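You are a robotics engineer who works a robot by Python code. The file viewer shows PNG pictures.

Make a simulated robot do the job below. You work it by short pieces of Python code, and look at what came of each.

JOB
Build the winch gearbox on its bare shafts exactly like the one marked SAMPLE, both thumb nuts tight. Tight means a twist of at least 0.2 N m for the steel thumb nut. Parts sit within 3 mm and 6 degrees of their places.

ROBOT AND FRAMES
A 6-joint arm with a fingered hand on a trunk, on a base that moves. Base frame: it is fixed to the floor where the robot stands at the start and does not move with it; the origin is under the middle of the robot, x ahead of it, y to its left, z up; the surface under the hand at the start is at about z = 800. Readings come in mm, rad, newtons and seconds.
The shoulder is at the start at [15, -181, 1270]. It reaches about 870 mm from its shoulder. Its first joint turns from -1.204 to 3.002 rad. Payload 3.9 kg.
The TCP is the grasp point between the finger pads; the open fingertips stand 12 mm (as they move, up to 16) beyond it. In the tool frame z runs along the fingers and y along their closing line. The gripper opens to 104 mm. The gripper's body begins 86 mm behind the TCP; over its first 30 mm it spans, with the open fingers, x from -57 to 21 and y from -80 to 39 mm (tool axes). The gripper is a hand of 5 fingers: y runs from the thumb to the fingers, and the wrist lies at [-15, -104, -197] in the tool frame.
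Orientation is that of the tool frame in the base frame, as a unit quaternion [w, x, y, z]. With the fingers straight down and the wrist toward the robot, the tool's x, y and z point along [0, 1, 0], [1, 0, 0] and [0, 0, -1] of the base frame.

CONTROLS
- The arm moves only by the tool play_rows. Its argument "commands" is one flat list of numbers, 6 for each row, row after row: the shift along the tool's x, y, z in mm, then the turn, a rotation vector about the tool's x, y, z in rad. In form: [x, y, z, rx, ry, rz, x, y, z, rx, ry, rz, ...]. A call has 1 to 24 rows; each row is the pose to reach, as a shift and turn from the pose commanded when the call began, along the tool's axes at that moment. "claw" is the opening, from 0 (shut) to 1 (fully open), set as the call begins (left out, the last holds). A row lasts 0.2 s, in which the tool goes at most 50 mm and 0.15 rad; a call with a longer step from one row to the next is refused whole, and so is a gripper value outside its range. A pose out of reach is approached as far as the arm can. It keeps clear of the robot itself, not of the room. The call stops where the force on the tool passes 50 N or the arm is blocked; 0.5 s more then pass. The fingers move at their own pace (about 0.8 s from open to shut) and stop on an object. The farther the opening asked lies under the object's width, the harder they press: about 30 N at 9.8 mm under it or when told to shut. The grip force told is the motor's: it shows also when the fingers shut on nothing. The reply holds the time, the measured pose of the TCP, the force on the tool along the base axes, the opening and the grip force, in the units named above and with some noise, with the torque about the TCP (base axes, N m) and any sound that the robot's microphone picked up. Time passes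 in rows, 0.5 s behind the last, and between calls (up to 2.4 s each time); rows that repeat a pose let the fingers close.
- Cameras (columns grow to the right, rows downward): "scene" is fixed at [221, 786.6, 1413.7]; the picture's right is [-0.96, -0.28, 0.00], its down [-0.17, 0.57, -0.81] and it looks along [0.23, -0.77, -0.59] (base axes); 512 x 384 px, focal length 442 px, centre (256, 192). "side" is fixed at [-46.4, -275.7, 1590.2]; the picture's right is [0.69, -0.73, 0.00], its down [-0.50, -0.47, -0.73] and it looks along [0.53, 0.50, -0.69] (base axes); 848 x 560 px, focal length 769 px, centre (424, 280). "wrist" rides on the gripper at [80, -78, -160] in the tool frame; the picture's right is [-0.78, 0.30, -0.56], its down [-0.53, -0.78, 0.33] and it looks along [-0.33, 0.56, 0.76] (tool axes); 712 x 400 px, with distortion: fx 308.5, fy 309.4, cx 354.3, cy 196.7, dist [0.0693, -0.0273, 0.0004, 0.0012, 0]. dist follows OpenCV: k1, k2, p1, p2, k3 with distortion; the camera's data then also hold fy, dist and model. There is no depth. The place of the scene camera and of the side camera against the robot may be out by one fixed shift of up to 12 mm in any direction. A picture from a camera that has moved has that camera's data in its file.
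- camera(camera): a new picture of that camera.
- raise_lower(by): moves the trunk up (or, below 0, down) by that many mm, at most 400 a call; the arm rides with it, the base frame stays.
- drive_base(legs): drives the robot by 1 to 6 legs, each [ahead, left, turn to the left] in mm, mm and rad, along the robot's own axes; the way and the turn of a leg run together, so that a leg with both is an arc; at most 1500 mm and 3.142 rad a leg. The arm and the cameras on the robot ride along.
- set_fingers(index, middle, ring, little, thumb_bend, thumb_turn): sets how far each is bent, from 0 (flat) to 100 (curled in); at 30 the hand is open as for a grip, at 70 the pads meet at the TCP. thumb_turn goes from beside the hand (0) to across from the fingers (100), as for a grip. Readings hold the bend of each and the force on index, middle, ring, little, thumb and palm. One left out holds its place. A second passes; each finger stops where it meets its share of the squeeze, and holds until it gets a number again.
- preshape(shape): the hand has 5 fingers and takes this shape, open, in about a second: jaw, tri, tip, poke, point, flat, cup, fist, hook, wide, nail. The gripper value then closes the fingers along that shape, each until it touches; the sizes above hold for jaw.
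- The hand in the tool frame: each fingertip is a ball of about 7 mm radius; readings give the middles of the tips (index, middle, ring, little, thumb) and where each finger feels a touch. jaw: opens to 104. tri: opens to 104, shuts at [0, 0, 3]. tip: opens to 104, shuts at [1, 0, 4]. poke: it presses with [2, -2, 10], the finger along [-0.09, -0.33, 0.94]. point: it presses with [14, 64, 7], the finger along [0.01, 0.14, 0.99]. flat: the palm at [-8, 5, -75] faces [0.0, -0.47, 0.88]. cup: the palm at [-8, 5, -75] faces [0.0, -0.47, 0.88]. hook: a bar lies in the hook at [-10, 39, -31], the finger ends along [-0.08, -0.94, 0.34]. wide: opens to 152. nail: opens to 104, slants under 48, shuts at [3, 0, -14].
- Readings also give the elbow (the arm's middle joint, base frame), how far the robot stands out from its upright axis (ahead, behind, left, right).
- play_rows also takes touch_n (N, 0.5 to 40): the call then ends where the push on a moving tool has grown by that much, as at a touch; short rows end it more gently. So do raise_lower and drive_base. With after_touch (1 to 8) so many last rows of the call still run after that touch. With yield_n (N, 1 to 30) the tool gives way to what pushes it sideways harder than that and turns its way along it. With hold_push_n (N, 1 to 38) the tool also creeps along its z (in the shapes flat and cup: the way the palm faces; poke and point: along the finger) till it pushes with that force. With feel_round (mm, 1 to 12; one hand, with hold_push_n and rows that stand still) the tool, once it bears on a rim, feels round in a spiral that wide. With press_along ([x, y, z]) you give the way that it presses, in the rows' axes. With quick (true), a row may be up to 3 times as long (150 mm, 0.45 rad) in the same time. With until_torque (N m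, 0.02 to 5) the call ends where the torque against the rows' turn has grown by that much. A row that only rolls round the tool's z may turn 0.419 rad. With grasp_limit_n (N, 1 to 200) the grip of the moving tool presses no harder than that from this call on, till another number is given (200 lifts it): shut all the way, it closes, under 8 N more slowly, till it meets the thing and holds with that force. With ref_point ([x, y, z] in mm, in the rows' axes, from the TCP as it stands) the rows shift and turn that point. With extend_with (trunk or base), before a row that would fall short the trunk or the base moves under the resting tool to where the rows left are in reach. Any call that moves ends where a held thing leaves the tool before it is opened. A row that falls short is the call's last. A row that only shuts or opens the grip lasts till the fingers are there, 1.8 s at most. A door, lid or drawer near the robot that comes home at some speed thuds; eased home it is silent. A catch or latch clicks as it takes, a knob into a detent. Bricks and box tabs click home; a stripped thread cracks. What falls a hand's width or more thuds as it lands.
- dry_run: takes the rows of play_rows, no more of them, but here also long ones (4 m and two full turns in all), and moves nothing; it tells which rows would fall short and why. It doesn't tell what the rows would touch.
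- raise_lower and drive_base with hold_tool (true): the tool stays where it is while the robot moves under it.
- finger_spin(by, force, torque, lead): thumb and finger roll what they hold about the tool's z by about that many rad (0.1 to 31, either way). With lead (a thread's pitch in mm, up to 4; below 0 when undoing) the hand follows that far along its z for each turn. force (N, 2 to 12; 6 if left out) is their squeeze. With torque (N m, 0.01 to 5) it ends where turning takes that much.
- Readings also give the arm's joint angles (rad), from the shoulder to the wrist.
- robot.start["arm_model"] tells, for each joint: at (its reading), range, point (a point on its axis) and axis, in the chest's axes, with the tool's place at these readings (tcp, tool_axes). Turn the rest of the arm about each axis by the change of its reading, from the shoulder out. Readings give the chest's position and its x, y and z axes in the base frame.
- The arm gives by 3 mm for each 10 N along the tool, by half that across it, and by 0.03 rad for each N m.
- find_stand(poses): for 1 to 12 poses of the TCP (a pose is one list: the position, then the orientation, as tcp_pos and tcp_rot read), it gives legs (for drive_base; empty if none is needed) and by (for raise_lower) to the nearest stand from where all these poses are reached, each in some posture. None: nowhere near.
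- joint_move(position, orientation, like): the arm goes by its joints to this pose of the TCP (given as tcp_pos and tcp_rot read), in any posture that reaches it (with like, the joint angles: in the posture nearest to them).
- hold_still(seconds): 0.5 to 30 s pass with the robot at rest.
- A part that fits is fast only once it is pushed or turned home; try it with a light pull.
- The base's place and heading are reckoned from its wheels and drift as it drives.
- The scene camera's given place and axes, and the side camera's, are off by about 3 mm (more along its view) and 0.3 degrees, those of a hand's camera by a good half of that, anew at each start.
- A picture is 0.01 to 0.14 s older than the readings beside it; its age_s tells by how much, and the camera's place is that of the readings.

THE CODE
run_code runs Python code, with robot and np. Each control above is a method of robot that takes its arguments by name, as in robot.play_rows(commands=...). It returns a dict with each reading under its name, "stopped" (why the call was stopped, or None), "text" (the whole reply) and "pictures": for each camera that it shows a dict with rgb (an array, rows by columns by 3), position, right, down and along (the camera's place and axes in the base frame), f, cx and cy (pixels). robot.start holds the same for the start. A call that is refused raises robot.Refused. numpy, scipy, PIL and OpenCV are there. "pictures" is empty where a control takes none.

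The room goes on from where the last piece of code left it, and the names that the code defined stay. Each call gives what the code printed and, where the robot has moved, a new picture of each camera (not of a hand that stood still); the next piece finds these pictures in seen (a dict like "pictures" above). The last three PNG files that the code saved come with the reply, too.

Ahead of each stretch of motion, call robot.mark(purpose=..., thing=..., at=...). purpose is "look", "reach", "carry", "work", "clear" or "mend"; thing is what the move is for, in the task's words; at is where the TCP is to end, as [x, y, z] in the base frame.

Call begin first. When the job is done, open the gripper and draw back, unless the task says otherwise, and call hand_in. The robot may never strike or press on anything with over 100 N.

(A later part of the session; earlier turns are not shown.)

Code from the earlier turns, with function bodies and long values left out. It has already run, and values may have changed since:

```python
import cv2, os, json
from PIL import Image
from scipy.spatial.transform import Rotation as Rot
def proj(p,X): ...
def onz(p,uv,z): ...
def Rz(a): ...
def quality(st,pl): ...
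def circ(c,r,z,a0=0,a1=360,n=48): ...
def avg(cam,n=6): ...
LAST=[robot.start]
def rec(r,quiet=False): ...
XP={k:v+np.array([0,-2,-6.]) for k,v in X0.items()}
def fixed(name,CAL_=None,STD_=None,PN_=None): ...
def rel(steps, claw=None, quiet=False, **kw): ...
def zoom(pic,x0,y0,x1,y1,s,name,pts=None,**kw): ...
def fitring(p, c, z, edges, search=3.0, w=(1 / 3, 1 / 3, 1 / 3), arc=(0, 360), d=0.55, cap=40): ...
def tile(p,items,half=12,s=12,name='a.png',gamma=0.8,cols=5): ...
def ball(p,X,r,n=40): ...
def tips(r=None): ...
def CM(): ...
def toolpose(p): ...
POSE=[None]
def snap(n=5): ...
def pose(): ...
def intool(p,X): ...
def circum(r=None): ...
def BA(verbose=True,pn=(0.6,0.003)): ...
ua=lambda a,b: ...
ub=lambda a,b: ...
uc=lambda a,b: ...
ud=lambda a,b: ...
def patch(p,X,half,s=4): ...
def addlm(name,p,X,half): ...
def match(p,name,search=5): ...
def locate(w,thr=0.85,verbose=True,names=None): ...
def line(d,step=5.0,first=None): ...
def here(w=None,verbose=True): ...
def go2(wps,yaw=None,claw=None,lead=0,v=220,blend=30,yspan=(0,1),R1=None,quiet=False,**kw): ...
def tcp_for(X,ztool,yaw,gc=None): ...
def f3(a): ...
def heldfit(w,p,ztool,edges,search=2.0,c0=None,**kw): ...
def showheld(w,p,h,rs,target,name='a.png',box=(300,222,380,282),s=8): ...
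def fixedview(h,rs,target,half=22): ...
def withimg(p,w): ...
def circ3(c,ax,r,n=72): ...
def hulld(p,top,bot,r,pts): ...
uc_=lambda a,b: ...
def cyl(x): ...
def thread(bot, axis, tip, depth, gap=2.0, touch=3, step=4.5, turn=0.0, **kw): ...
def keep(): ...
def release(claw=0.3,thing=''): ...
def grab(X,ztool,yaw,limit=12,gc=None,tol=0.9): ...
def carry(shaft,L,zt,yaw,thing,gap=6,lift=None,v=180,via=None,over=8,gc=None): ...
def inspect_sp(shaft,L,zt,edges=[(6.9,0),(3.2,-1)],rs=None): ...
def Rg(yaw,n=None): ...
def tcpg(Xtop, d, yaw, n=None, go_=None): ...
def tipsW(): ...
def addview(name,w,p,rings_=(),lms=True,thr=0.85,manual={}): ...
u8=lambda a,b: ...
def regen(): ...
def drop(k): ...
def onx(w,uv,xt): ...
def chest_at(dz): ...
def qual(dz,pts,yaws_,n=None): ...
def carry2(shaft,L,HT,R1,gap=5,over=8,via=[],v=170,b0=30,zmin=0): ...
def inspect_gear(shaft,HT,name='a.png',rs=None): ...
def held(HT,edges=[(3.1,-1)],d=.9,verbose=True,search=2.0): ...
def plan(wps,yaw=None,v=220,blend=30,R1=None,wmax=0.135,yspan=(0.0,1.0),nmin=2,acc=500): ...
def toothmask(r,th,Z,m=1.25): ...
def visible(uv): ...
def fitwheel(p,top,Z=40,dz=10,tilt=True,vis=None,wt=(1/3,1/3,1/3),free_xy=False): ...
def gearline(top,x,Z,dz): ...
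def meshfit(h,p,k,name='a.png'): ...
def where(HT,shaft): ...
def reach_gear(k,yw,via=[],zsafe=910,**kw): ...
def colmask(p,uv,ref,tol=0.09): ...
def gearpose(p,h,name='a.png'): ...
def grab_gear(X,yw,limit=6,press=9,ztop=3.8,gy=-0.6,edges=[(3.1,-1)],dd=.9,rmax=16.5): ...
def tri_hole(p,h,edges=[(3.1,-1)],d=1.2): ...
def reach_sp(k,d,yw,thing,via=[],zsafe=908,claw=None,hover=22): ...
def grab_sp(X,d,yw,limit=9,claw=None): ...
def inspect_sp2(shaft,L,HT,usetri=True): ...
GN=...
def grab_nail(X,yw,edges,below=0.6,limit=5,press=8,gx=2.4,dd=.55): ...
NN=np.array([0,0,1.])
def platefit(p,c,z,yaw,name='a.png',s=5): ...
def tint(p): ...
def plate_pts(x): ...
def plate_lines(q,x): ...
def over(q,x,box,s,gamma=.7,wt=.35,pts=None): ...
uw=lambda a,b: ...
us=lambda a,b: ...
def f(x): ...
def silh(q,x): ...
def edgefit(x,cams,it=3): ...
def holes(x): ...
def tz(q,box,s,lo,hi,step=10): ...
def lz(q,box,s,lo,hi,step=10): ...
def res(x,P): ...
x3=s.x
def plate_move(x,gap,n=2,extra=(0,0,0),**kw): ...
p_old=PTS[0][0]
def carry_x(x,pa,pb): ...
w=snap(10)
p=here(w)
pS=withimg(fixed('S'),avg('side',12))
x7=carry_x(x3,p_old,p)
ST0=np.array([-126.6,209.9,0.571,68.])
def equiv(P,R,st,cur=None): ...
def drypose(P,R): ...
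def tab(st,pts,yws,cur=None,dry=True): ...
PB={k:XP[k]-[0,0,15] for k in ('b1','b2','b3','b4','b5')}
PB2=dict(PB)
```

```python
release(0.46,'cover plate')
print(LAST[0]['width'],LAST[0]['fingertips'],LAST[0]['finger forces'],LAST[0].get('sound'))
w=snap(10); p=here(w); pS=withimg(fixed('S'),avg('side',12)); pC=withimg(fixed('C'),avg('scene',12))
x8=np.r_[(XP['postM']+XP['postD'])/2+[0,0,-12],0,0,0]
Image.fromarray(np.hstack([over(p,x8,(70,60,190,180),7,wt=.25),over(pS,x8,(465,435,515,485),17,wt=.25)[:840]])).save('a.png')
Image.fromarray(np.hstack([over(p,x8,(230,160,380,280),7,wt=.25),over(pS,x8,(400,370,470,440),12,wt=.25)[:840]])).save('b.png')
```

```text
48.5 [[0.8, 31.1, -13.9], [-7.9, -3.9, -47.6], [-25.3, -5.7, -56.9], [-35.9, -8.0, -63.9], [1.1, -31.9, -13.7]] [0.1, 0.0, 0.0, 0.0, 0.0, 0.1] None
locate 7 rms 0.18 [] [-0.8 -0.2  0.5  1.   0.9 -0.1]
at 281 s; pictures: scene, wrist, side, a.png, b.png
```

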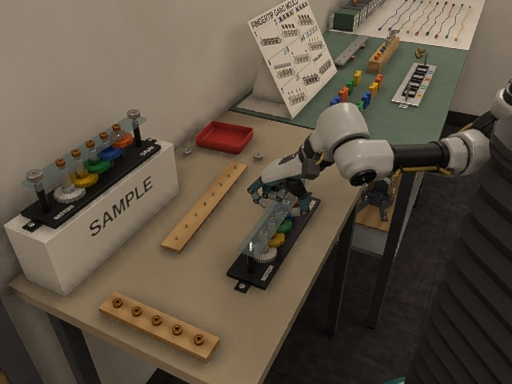

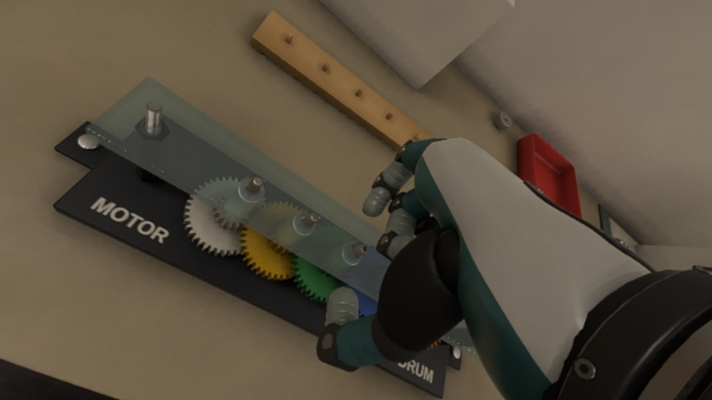

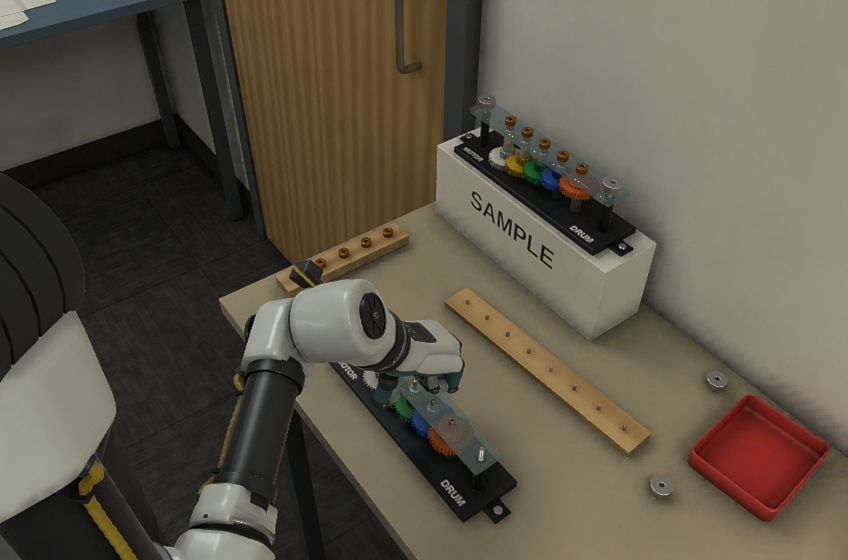

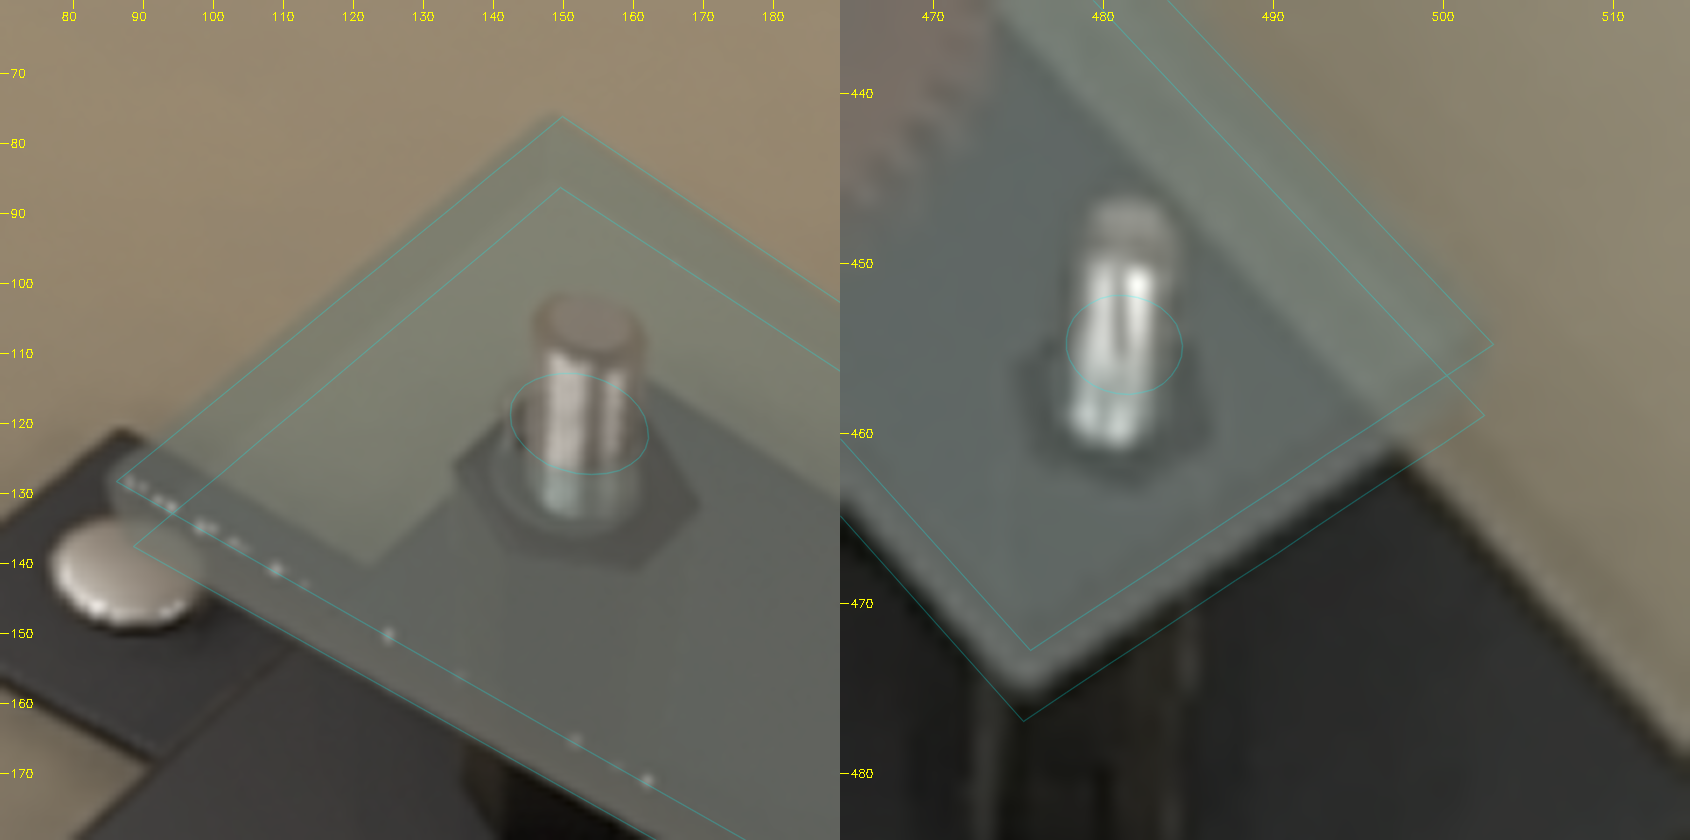

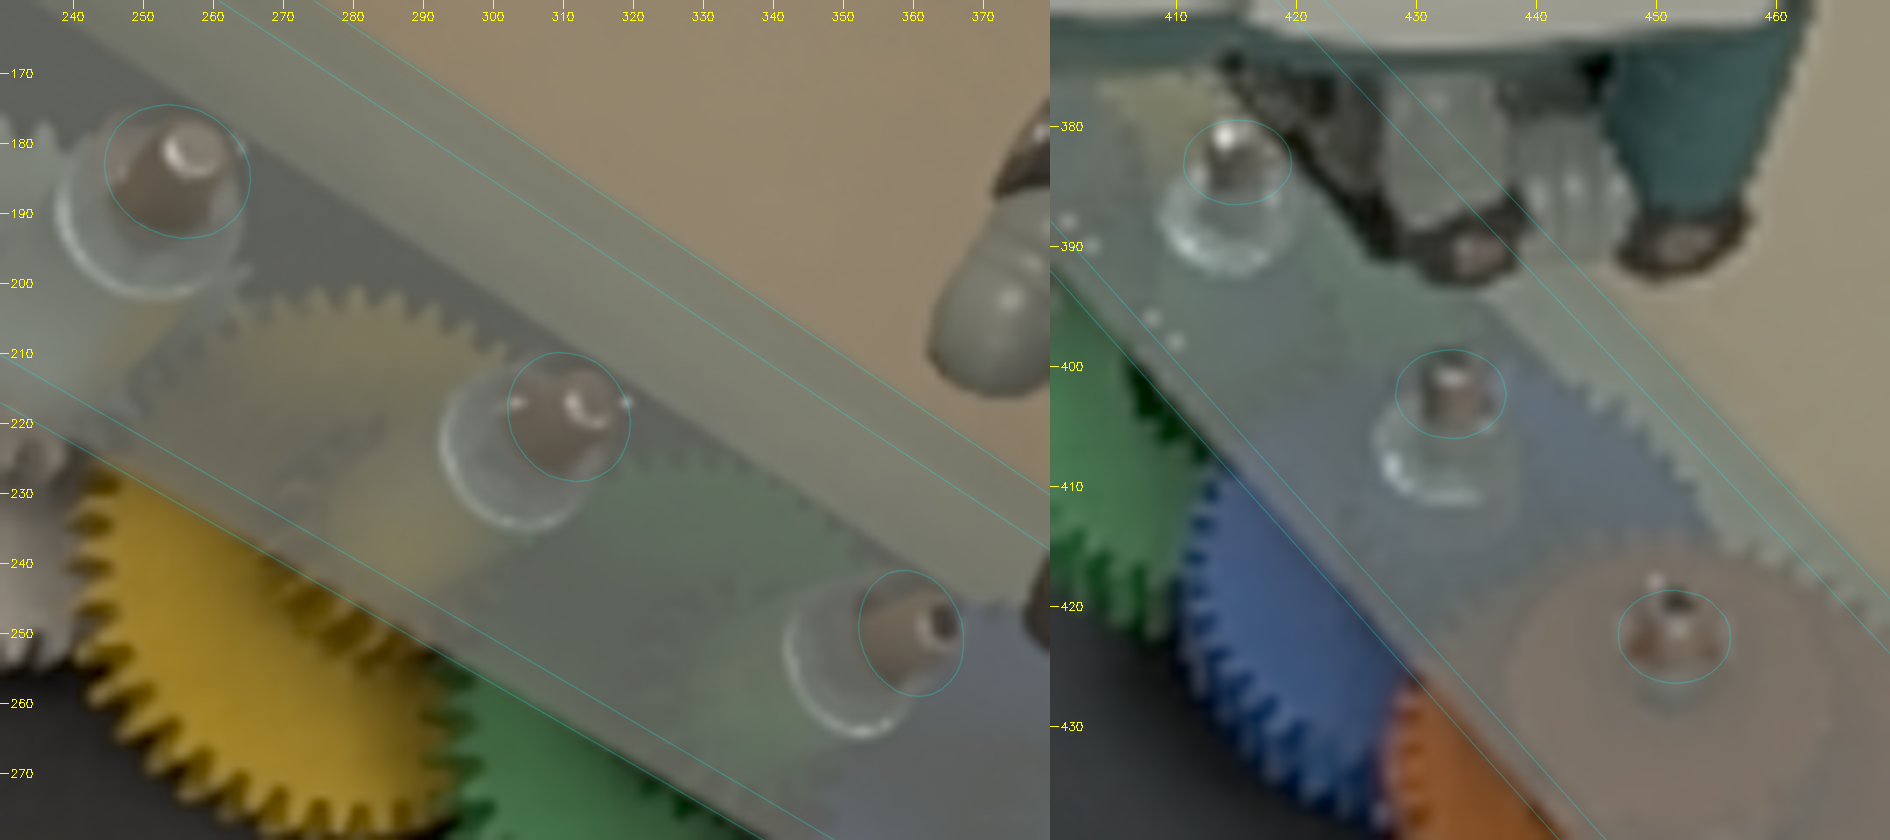

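```python
for k in ('sh1','sh2'): drop(k)
a0=pose()[0]; yw=66; X=XP['b1']; t=tcpg(X,-16,yw,NN,GN); print(t)
robot.mark(purpose='clear',thing='cover plate',at=f3([a0[0],a0[1],900]))
rows,XX=plan([[a0[0],a0[1],905],[t[0]-12,t[1]-70,905],t+[0,0,25],t],R1=Rg(yw,NN),v=220,blend=[22,40,15],yspan=(0.14,0.72)); print(len(rows)); print(np.round(XX,0))
print(robot.dry_run(commands=[float(a) for a in rows.ravel()])['text'])
```

```text
[421.91625279 419.94575711 827.35781536]
24
[[364. 130. 861.]
 [364. 130. 867.]
 [364. 130. 875.]
 [364. 130. 887.]
 [365. 137. 898.]
 [368. 151. 904.]
 [372. 169. 905.]
 [376. 189. 905.]
 [380. 209. 905.]
 [385. 231. 905.]
 [390. 253. 905.]
 [394. 275. 905.]
 [399. 298. 905.]
 [404. 320. 905.]
 [408. 341. 901.]
 [412. 361. 894.]
 [415. 378. 884.]
 [417. 392. 873.]
 [419. 405. 864.]
 [421. 414. 853.]
 [422. 419. 843.]
 [422. 420. 835.]
 [422. 420. 829.]
 [422. 420. 827.]]
every row is in reach
fingertips at the last pose, as now bent (base frame): [[432.0, 447.0, 840.0], [426.0, 412.0, 874.0], [441.0, 403.0, 883.0], [450.0, 397.0, 890.0], [406.0, 390.0, 840.0]]
at 281 s; pictures: scene, wrist, side
```

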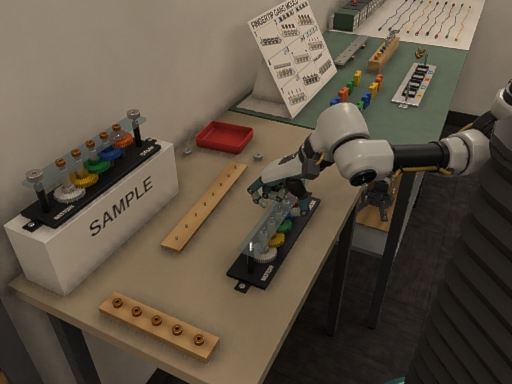

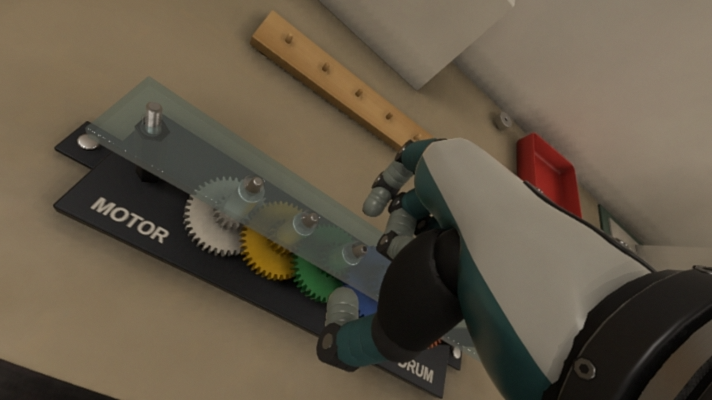

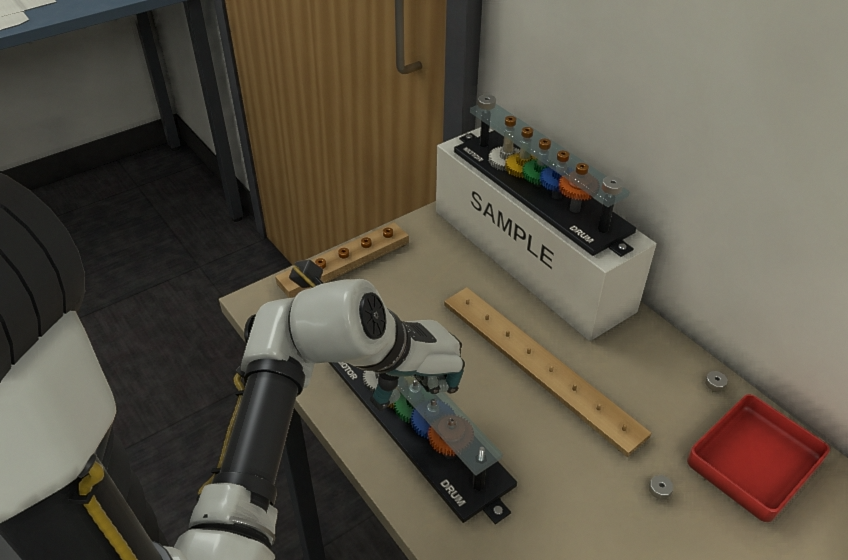

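```python
robot.mark(purpose='reach',thing='bushing',at=f3(t))
go2([[a0[0],a0[1],905],[t[0]-12,t[1]-70,905],t+[0,0,25],t],R1=Rg(yw,NN),v=260,blend=[22,40,15],yspan=(0.14,0.76))
w=snap(8); p=here(w); c=proj(p,XP['b1'])[0]; print(c,pose()[0])
Image.fromarray(zoom(p,int(c[0])-50,int(c[1])-45,int(c[0])+70,int(c[1])+45,10,None,gamma=.7)).save('a.png')
```

```text
t 286.3 stop: None tcp [419.  418.7 824.9] yaw 66.2 tilt [-0.008 -0.007] F [0.6, 0.4, -0.4] w 48.5 gf 0.0 ff [0.0, 0.0, 0.0, 0.1, 0.0, 0.1]
few landmarks ['b1']
[351.29237074 255.18039651] [417.04210927 420.87164014 825.86558032]
at 286 s; pictures: scene, wrist, side, a.png
```

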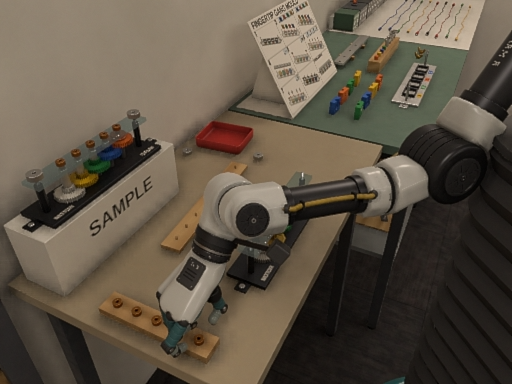

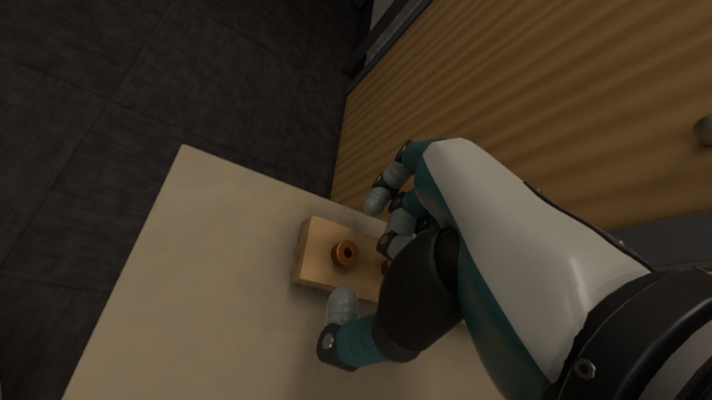

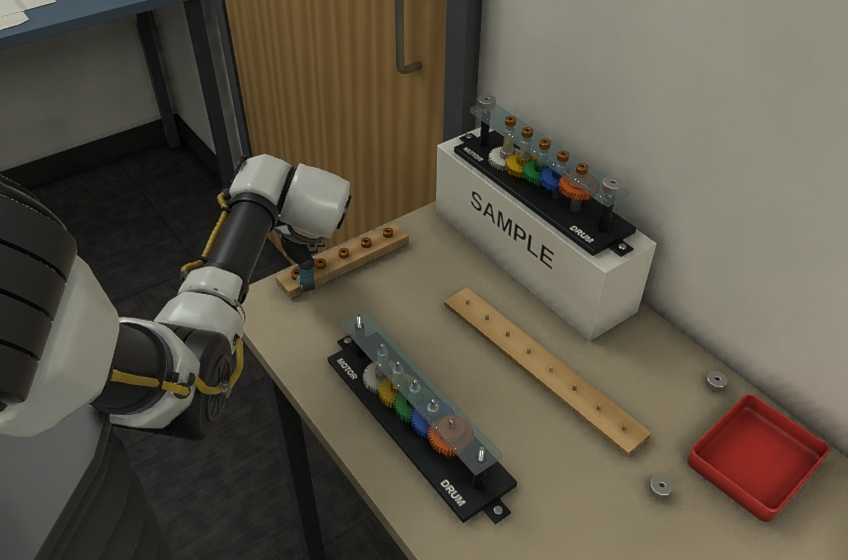

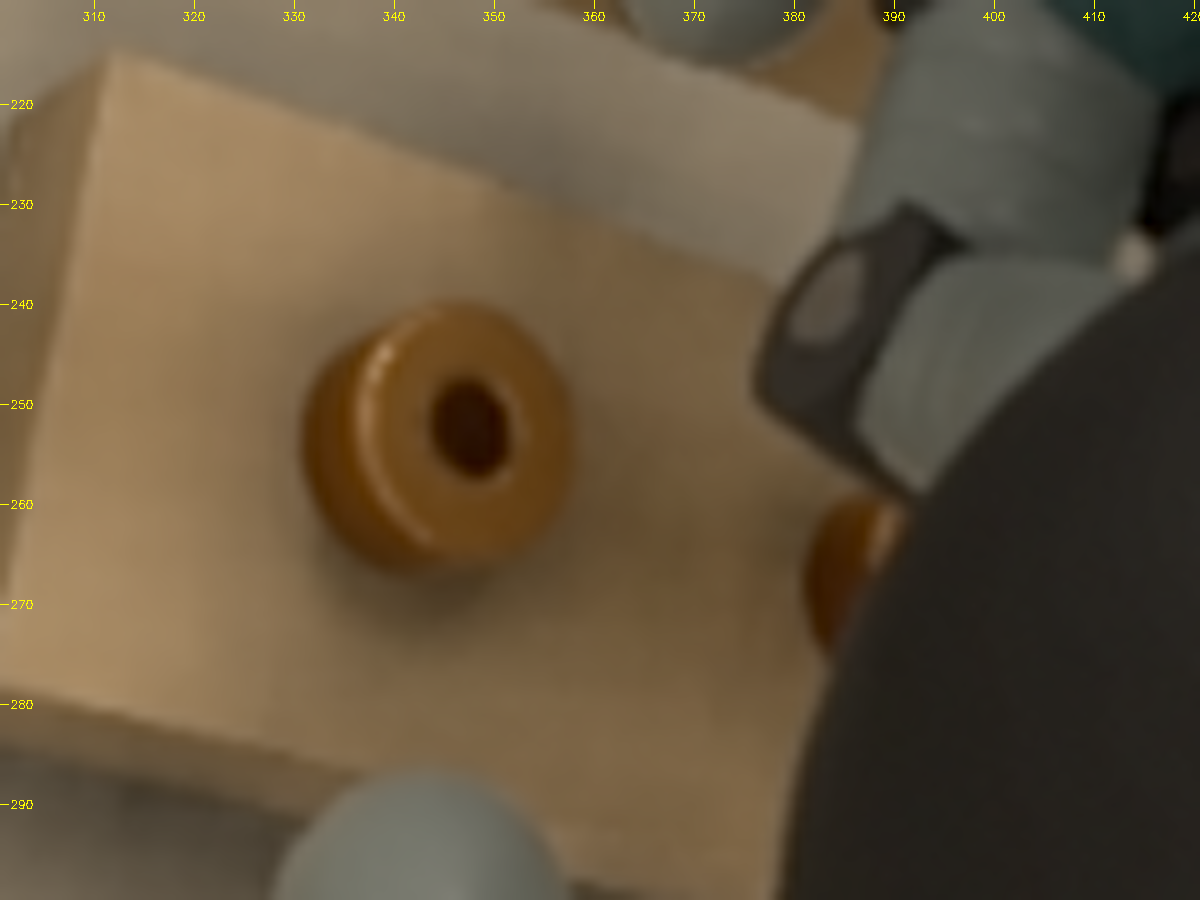

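```python
X=onz(p,(347.7,252.3),826.2); X,sc=fitring(p,X,826.2,[(3.1,-1)],d=.7); print(X,sc,intool(p,X))
Ls=[proj(p,circ(X,r_,X[2]-dz)) for r_,dz in ((3.1,0),(8,0),(8,7),(8,8),(8,9))]
box=(325,232,365,275)
Image.fromarray(np.hstack([cv2.addWeighted(zoom(p,*box,20,None,gamma=.7,lines=Ls),.4,zoom(p,*box,20,None,gamma=.7),.6,0),zoom(p,*box,20,None,gamma=.7)])).save('a.png')
pS=withimg(fixed('S'),avg('side',12)); pC=withimg(fixed('C'),avg('scene',12))
Ls=[proj(pC,circ(XP[b],r_,XP[b][2]-dz)) for b in ('b1','b3','b4','b5') for r_,dz in ((8,0),(8,8))]
Image.fromarray(cv2.addWeighted(zoom(pC,95,285,225,365,10,None,gamma=.7,lines=Ls),.4,zoom(pC,95,285,225,365,10,None,gamma=.7),.6,0)).save('b.png')
Image.fromarray(np.hstack([zoom(pS,330,300,520,480,5,None,gamma=.7),zoom(pS,460,85,640,265,5,None,gamma=.7)])).save('c.png')
```

```text
[416.45550544 421.84297682 826.2       ] 23.530603408813477 [ 0.93042218  0.65195918 -0.32969581]
at 286 s; pictures: a.png, b.png, c.png
```

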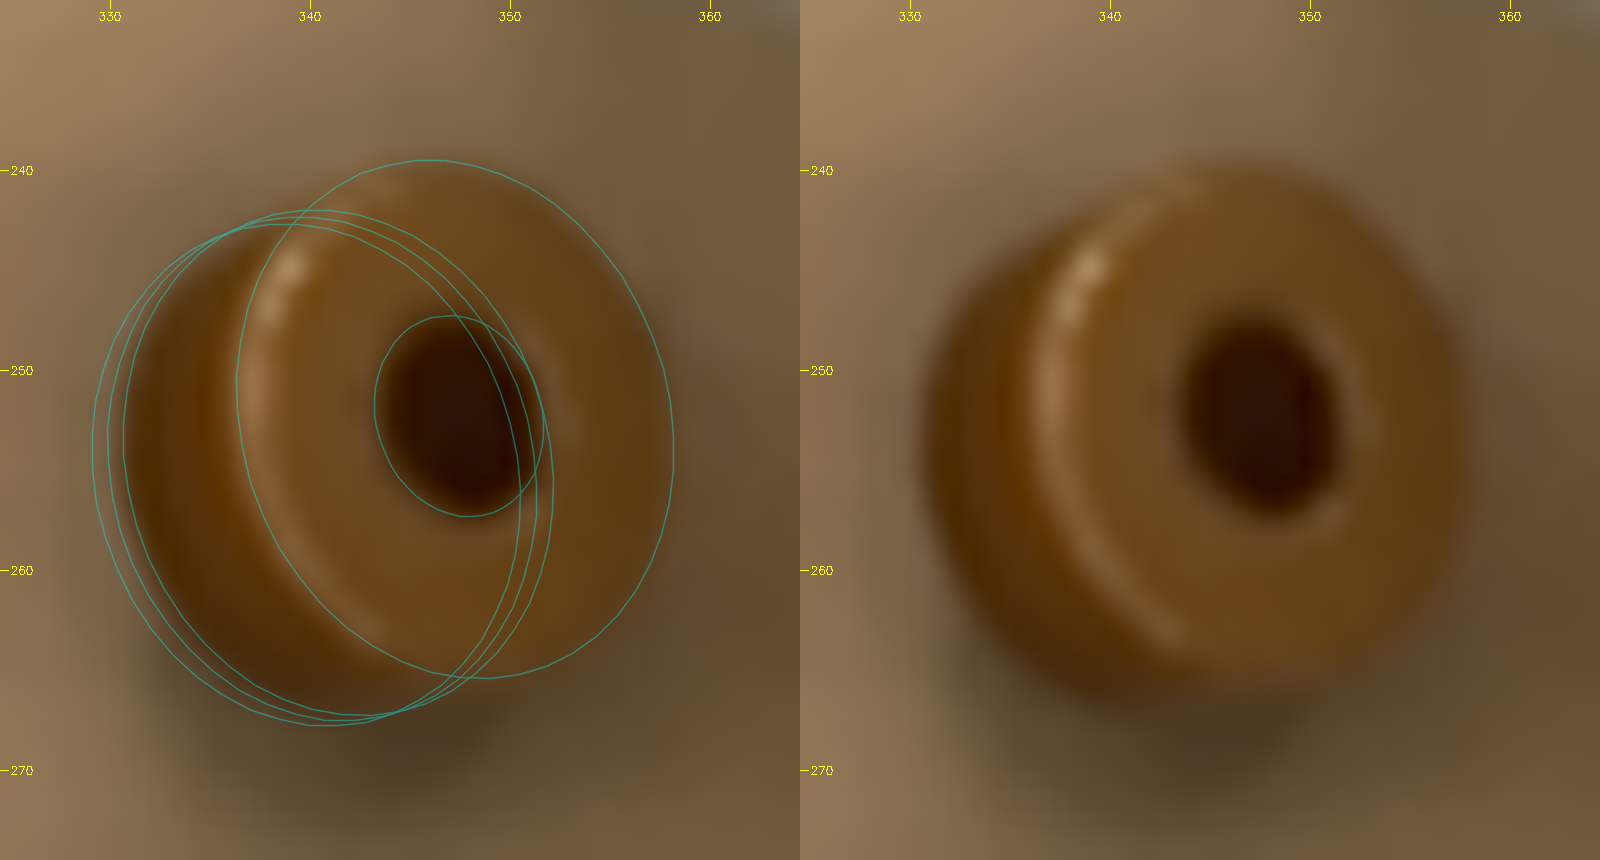

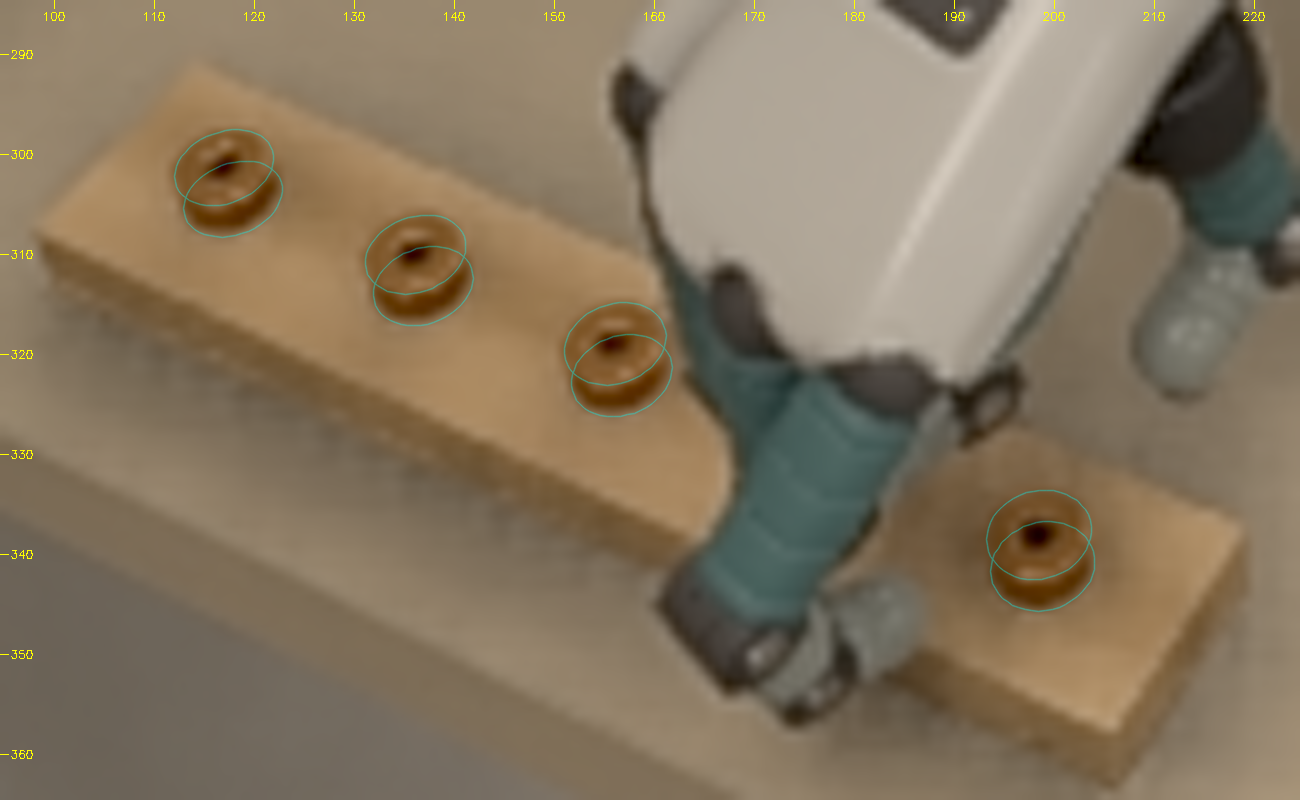

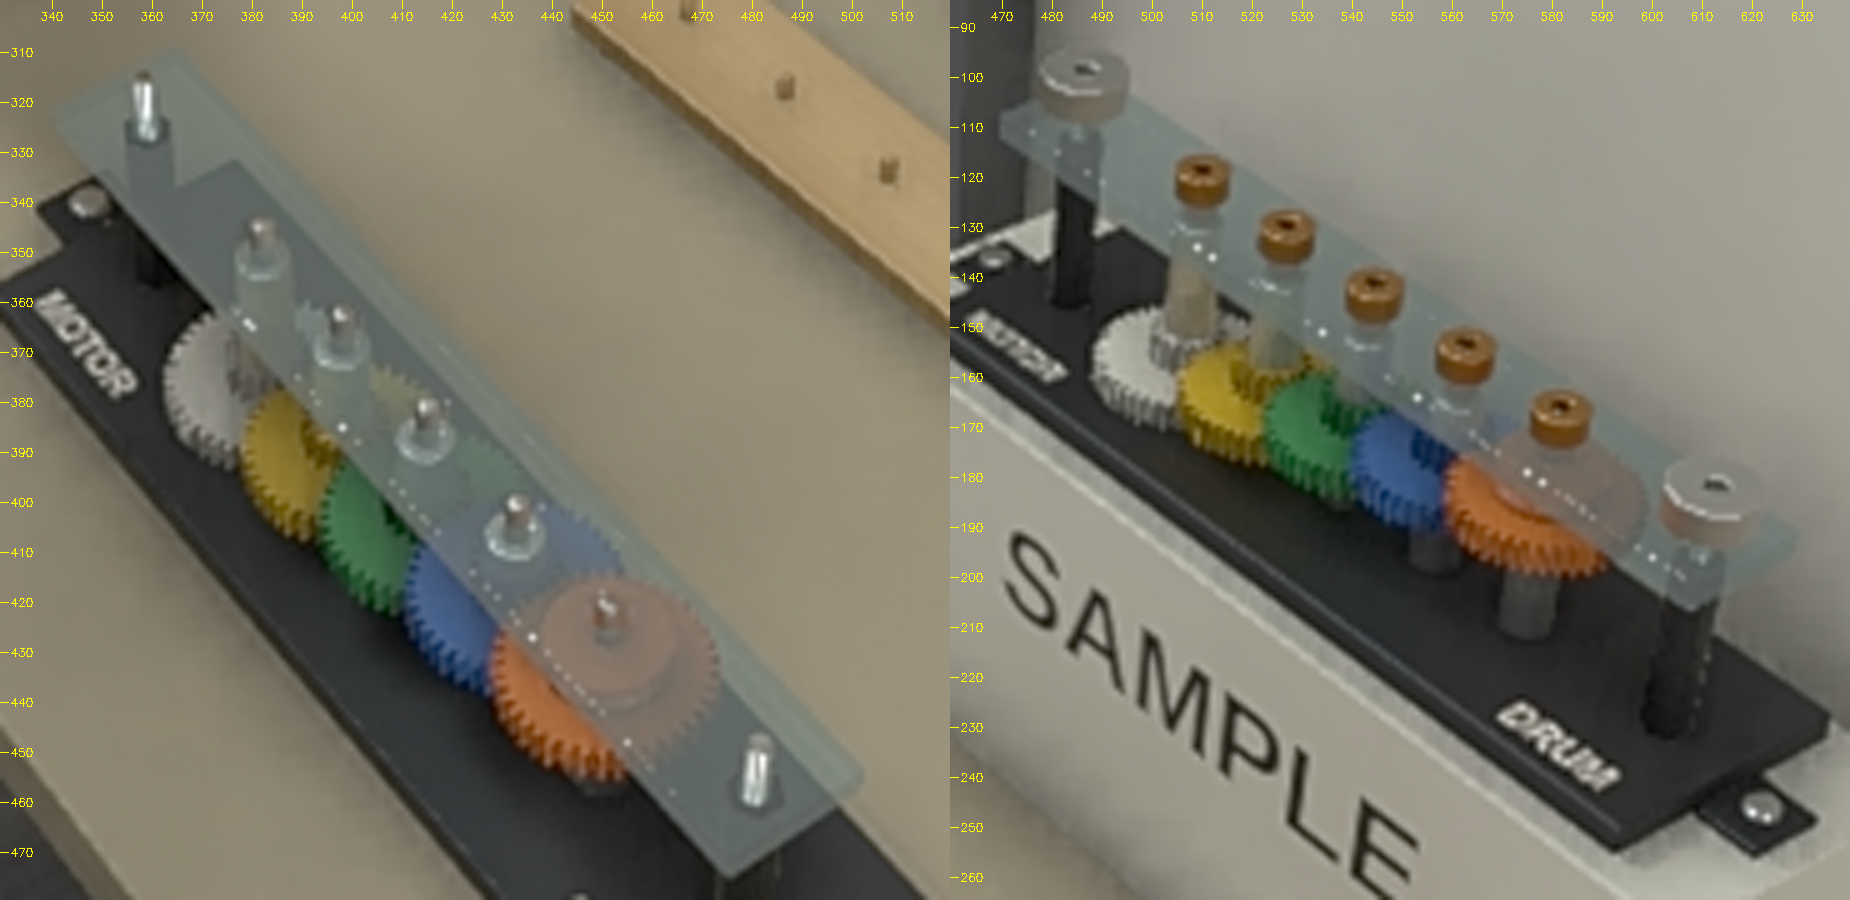

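```python
BE=[(3.1,-1)]
def grab_b(X,yw,below=-1.3,limit=6,press=8,gx=2.4,claw=0.26,edges=BE,dd=.7,**kw):
    R=Rg(yw,NN); g=np.array([gx,-0.6,-14.8]); p0,R0=pose(); d=tcpg(X,below,yw,NN,g)-p0; rv=Rot.from_matrix(R@R0.T).as_rotvec()
    st=[d*[.7,.7,.2],d*[1,1,.45],d*[1,1,.7],d*[1,1,.87],d,d-[0,0,1.2],d-[0,0,2.4],d-[0,0,3.6]]
    rows=[np.r_[s_@R0,rv@R0*(.7 if i==0 else 1)] for i,s_ in enumerate(st)]
    rec(robot.play_rows(commands=[float(a) for a in np.ravel(rows)],claw=claw,touch_n=2.5),True); print(LAST[0]['stopped'] and 'touched',LAST[0].get('touch'),LAST[0]['width'])
    w=snap(); p=here(w,verbose=False); X2,sc_=fitring(p,X,X[2],edges,d=dd,search=4); pre=intool(p,X2); print('before closing',np.round(pre,2),round(sc_),np.round(tipsW()-X2,1)[[0,2]],LAST[0]['force'])
    return pre,w,p,X2
def shut_b(X2,pre,yw,limit=6,press=8,gx=2.4,edges=BE,dd=.7):
    R=Rg(yw,NN); g=np.array([gx,-0.6,-14.8]); e=pre-g; e[2]=0
    if abs(e[0])>1.0 or abs(e[1])>2: rel([R@e*0.9+[0,0,0.2]]*2,quiet=True); print('corrected')
    rec(robot.play_rows(commands=[0.]*6,claw=0.0,grasp_limit_n=limit)); print(LAST[0].get('touch'))
    if press: rec(robot.play_rows(commands=[0.]*24,hold_push_n=press),True)
    w=snap(); p=here(w,verbose=False); X2,sc_=fitring(p,X2,X2[2],edges,d=dd); HT=intool(p,X2); print('seated',np.round(HT,2),np.round(tipsW()-X2,1)[[0,2],2],LAST[0]['fingertips'][0],LAST[0]['fingertips'][4],LAST[0]['finger forces'],LAST[0].get('touch'),LAST[0]['width'])
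    if press: POSE[0]=(POSE[0][0],POSE[0][1]-[0,0,3],POSE[0][2])
    return HT,w,p,X2
def view_b(p,X,name='a.png',hh=40,s=10,rs=((3.1,0),(8,0),(8,7))):
    c=proj(p,X)[0]; box=(int(c[0])-hh,int(c[1])-hh,int(c[0])+hh,int(c[1])+hh); Ls=[proj(p,circ(X,r_,X[2]-dz)) for r_,dz in rs]
    im=cv2.addWeighted(zoom(p,*box,s,None,gamma=.7,lines=Ls),.3,zoom(p,*box,s,None,gamma=.7),.7,0)
    if name: Image.fromarray(im).save(name)
    return im
drop('b1')
robot.mark(purpose='reach',thing='bushing',at=f3(tcpg(X,-1.3,yw,NN,GN)))
pre,w,p,X2=grab_b(X,yw)
pC=withimg(fixed('C'),avg('scene',8))
Image.fromarray(np.hstack([view_b(p,X2,None),zoom(pC,170,310,220,360,16,None,gamma=.7)])).save('a.png')
```

```text
None [[5.9, 15.9, -6.5], None, None, None, [2.4, -20.7, -6.9]] 27.1
few landmarks []
before closing [  1.98  -0.63 -14.47] 23 [[  7.4  19.4  -1. ]
 [ -8.9 -19.2   0.3]] [0.6, 0.3, 1.2]
at 288 s; pictures: scene, wrist, side, a.png
```

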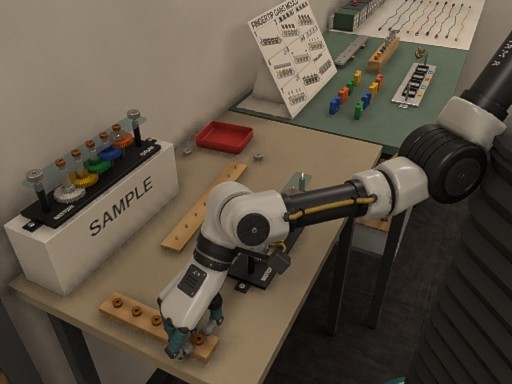

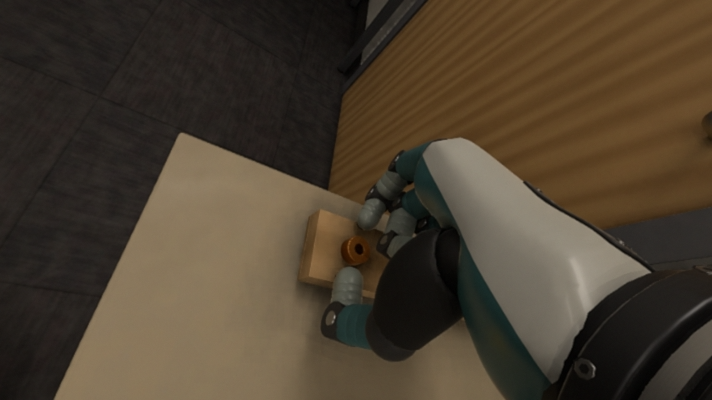

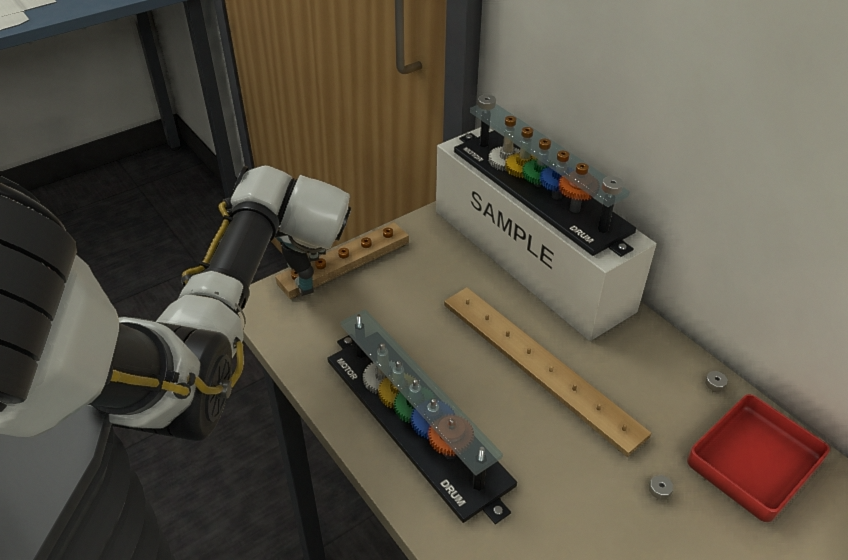

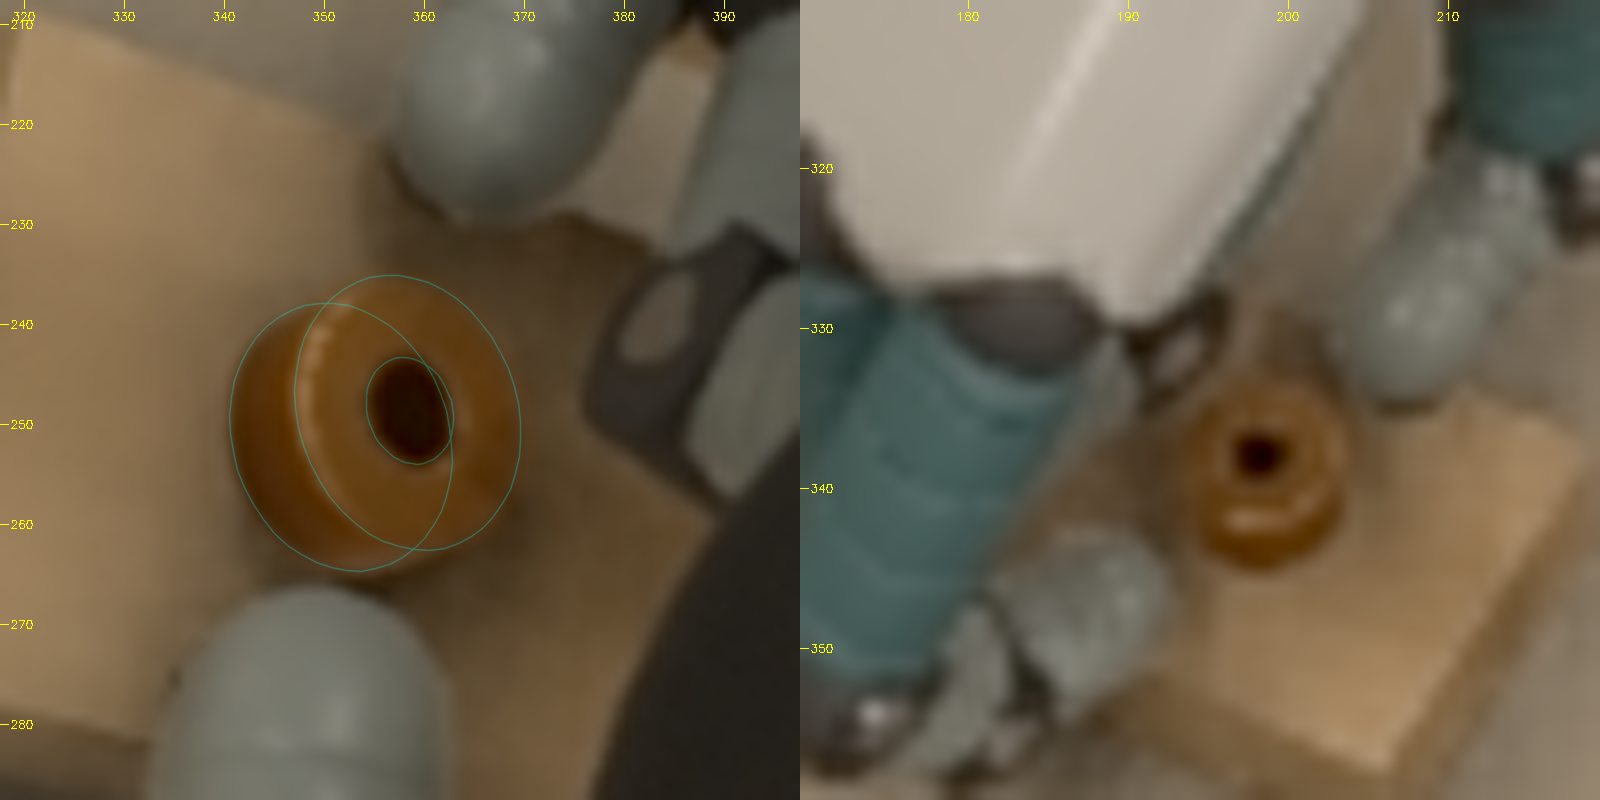

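```python
HT,w,p,X2=shut_b(X2,pre,yw)
pC=withimg(fixed('C'),avg('scene',8))
Image.fromarray(np.hstack([view_b(p,X2,None),zoom(pC,170,310,220,360,16,None,gamma=.7)])).save('a.png')
```

```text
t 288.9 stop: None tcp [420.5 419.2 812.6] yaw 65.8 tilt [0.007 0.003] F [0.4, 0.4, 2.3] w 17.7 gf 0.1 ff [2.6, 0.0, 0.0, 0.0, 0.3, 0.0]
[[6.1, 15.2, -7.2], None, None, None, None]
few landmarks []
seated [  3.36  -1.81 -15.04] [-1.4  0.7] [4.3, 11.5, -13.5] [2.6, -15.3, -15.9] [13.3, 0.0, 0.0, 0.1, 9.4, 0.1] [[4.7, 8.8, -10.1], None, None, None, [2.8, -10.8, -11.7]] 11.3
at 290 s; pictures: scene, wrist, side, a.png
```

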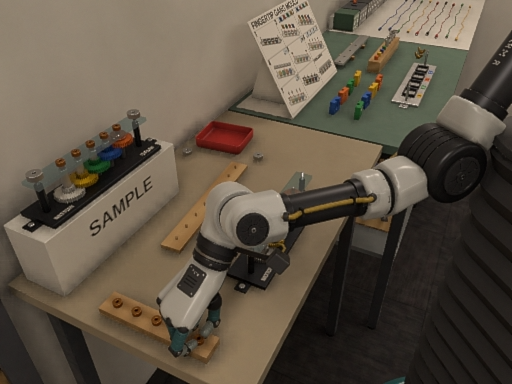

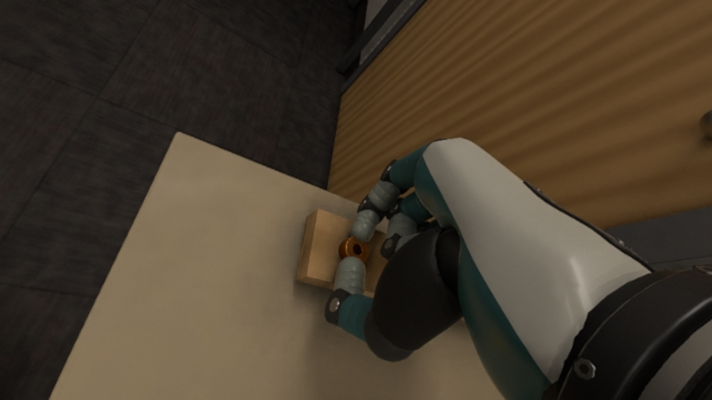

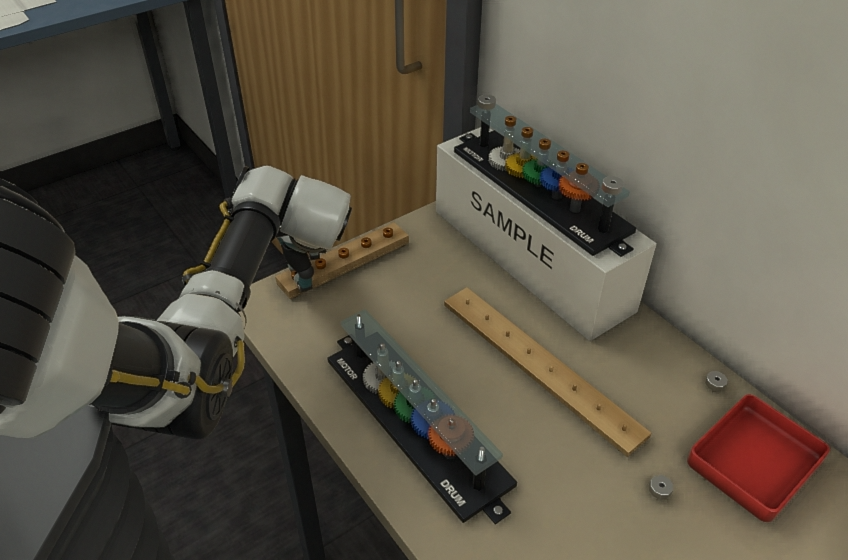

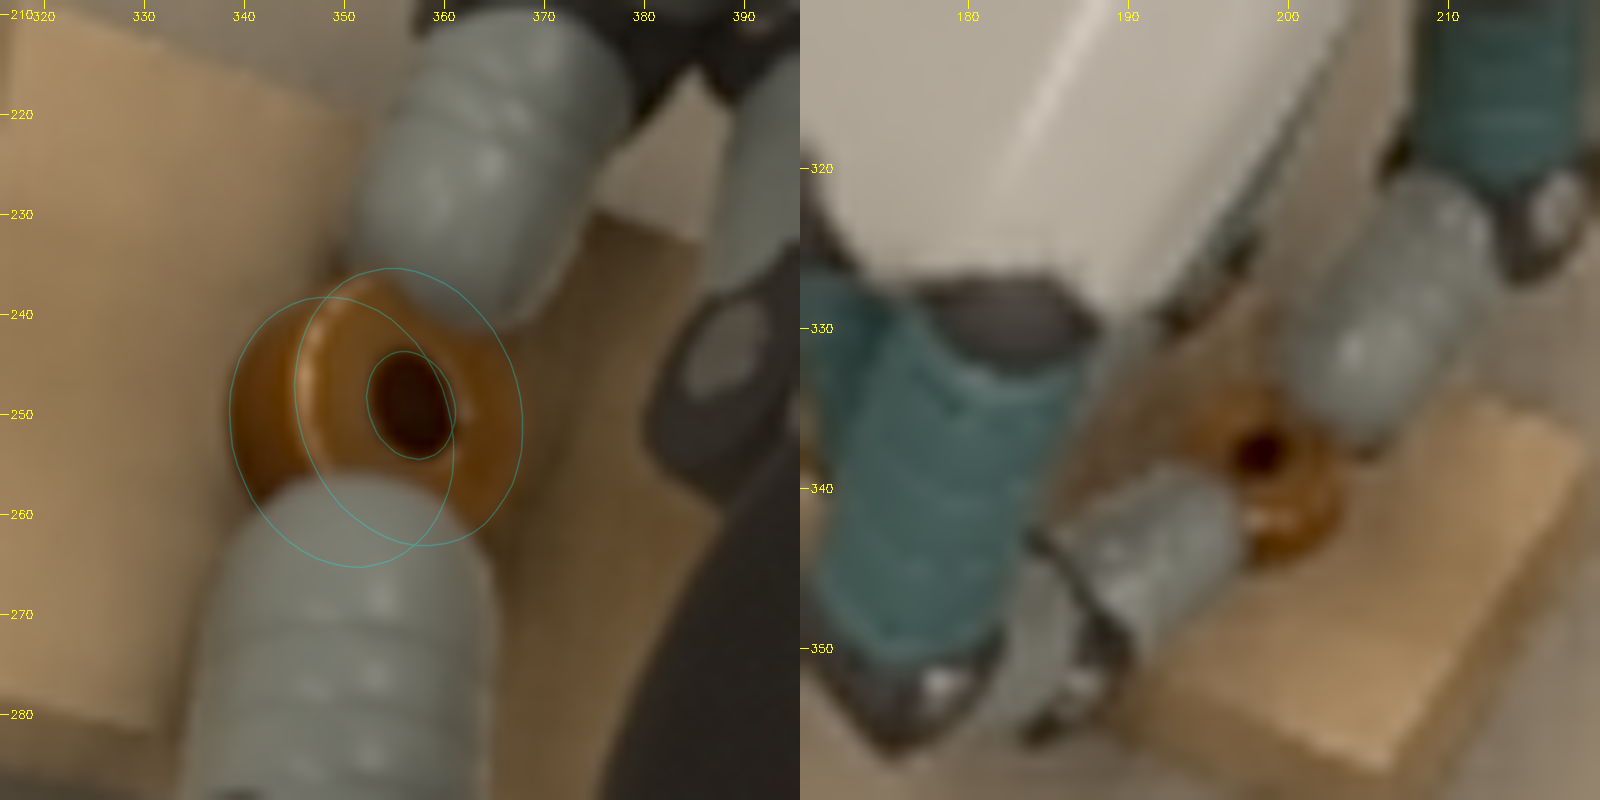

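```python
robot.mark(purpose='carry',thing='bushing',at=f3(XP['sh5']+[0,0,-11]))
rel([[0,0,3],[0,0,7],[0,0,13],[0,0,20],[0,0,28],[0,0,34]])
print(LAST[0]['fingertips'][0],LAST[0]['fingertips'][4],LAST[0].get('touch'))
w=snap(8); p=here(w,verbose=False); a,R=pose(); h,sc_=fitring(p,a+R@HT,(a+R@HT)[2],BE,d=.7); print(np.round(intool(p,h),2),sc_)
pC=withimg(fixed('C'),avg('scene',12)); pS=withimg(fixed('S'),avg('side',8)); c=proj(pC,h)[0]
Image.fromarray(np.hstack([view_b(p,h,None,rs=((3.1,0),(8,0),(8,7),(5,15))),zoom(pC,int(c[0])-25,int(c[1])-20,int(c[0])+25,int(c[1])+30,16,None,gamma=.7)])).save('a.png')
```

```text
t 291.8 stop: None tcp [419.3 419.2 840.7] yaw 65.8 tilt [0.006 0.001] F [-0.7, -0.2, -0.3] w 10.3 gf 6.2 ff [6.2, 0.0, 0.0, 0.1, 6.2, 0.0]
[4.2, 11.7, -13.0] [2.6, -15.3, -15.9] [[3.1, 6.0, -11.8], None, None, None, [2.0, -8.7, -12.7]]
few landmarks []
[  3.77  -1.89 -15.04] 18.481842041015625
at 292 s; pictures: scene, wrist, side, a.png
```

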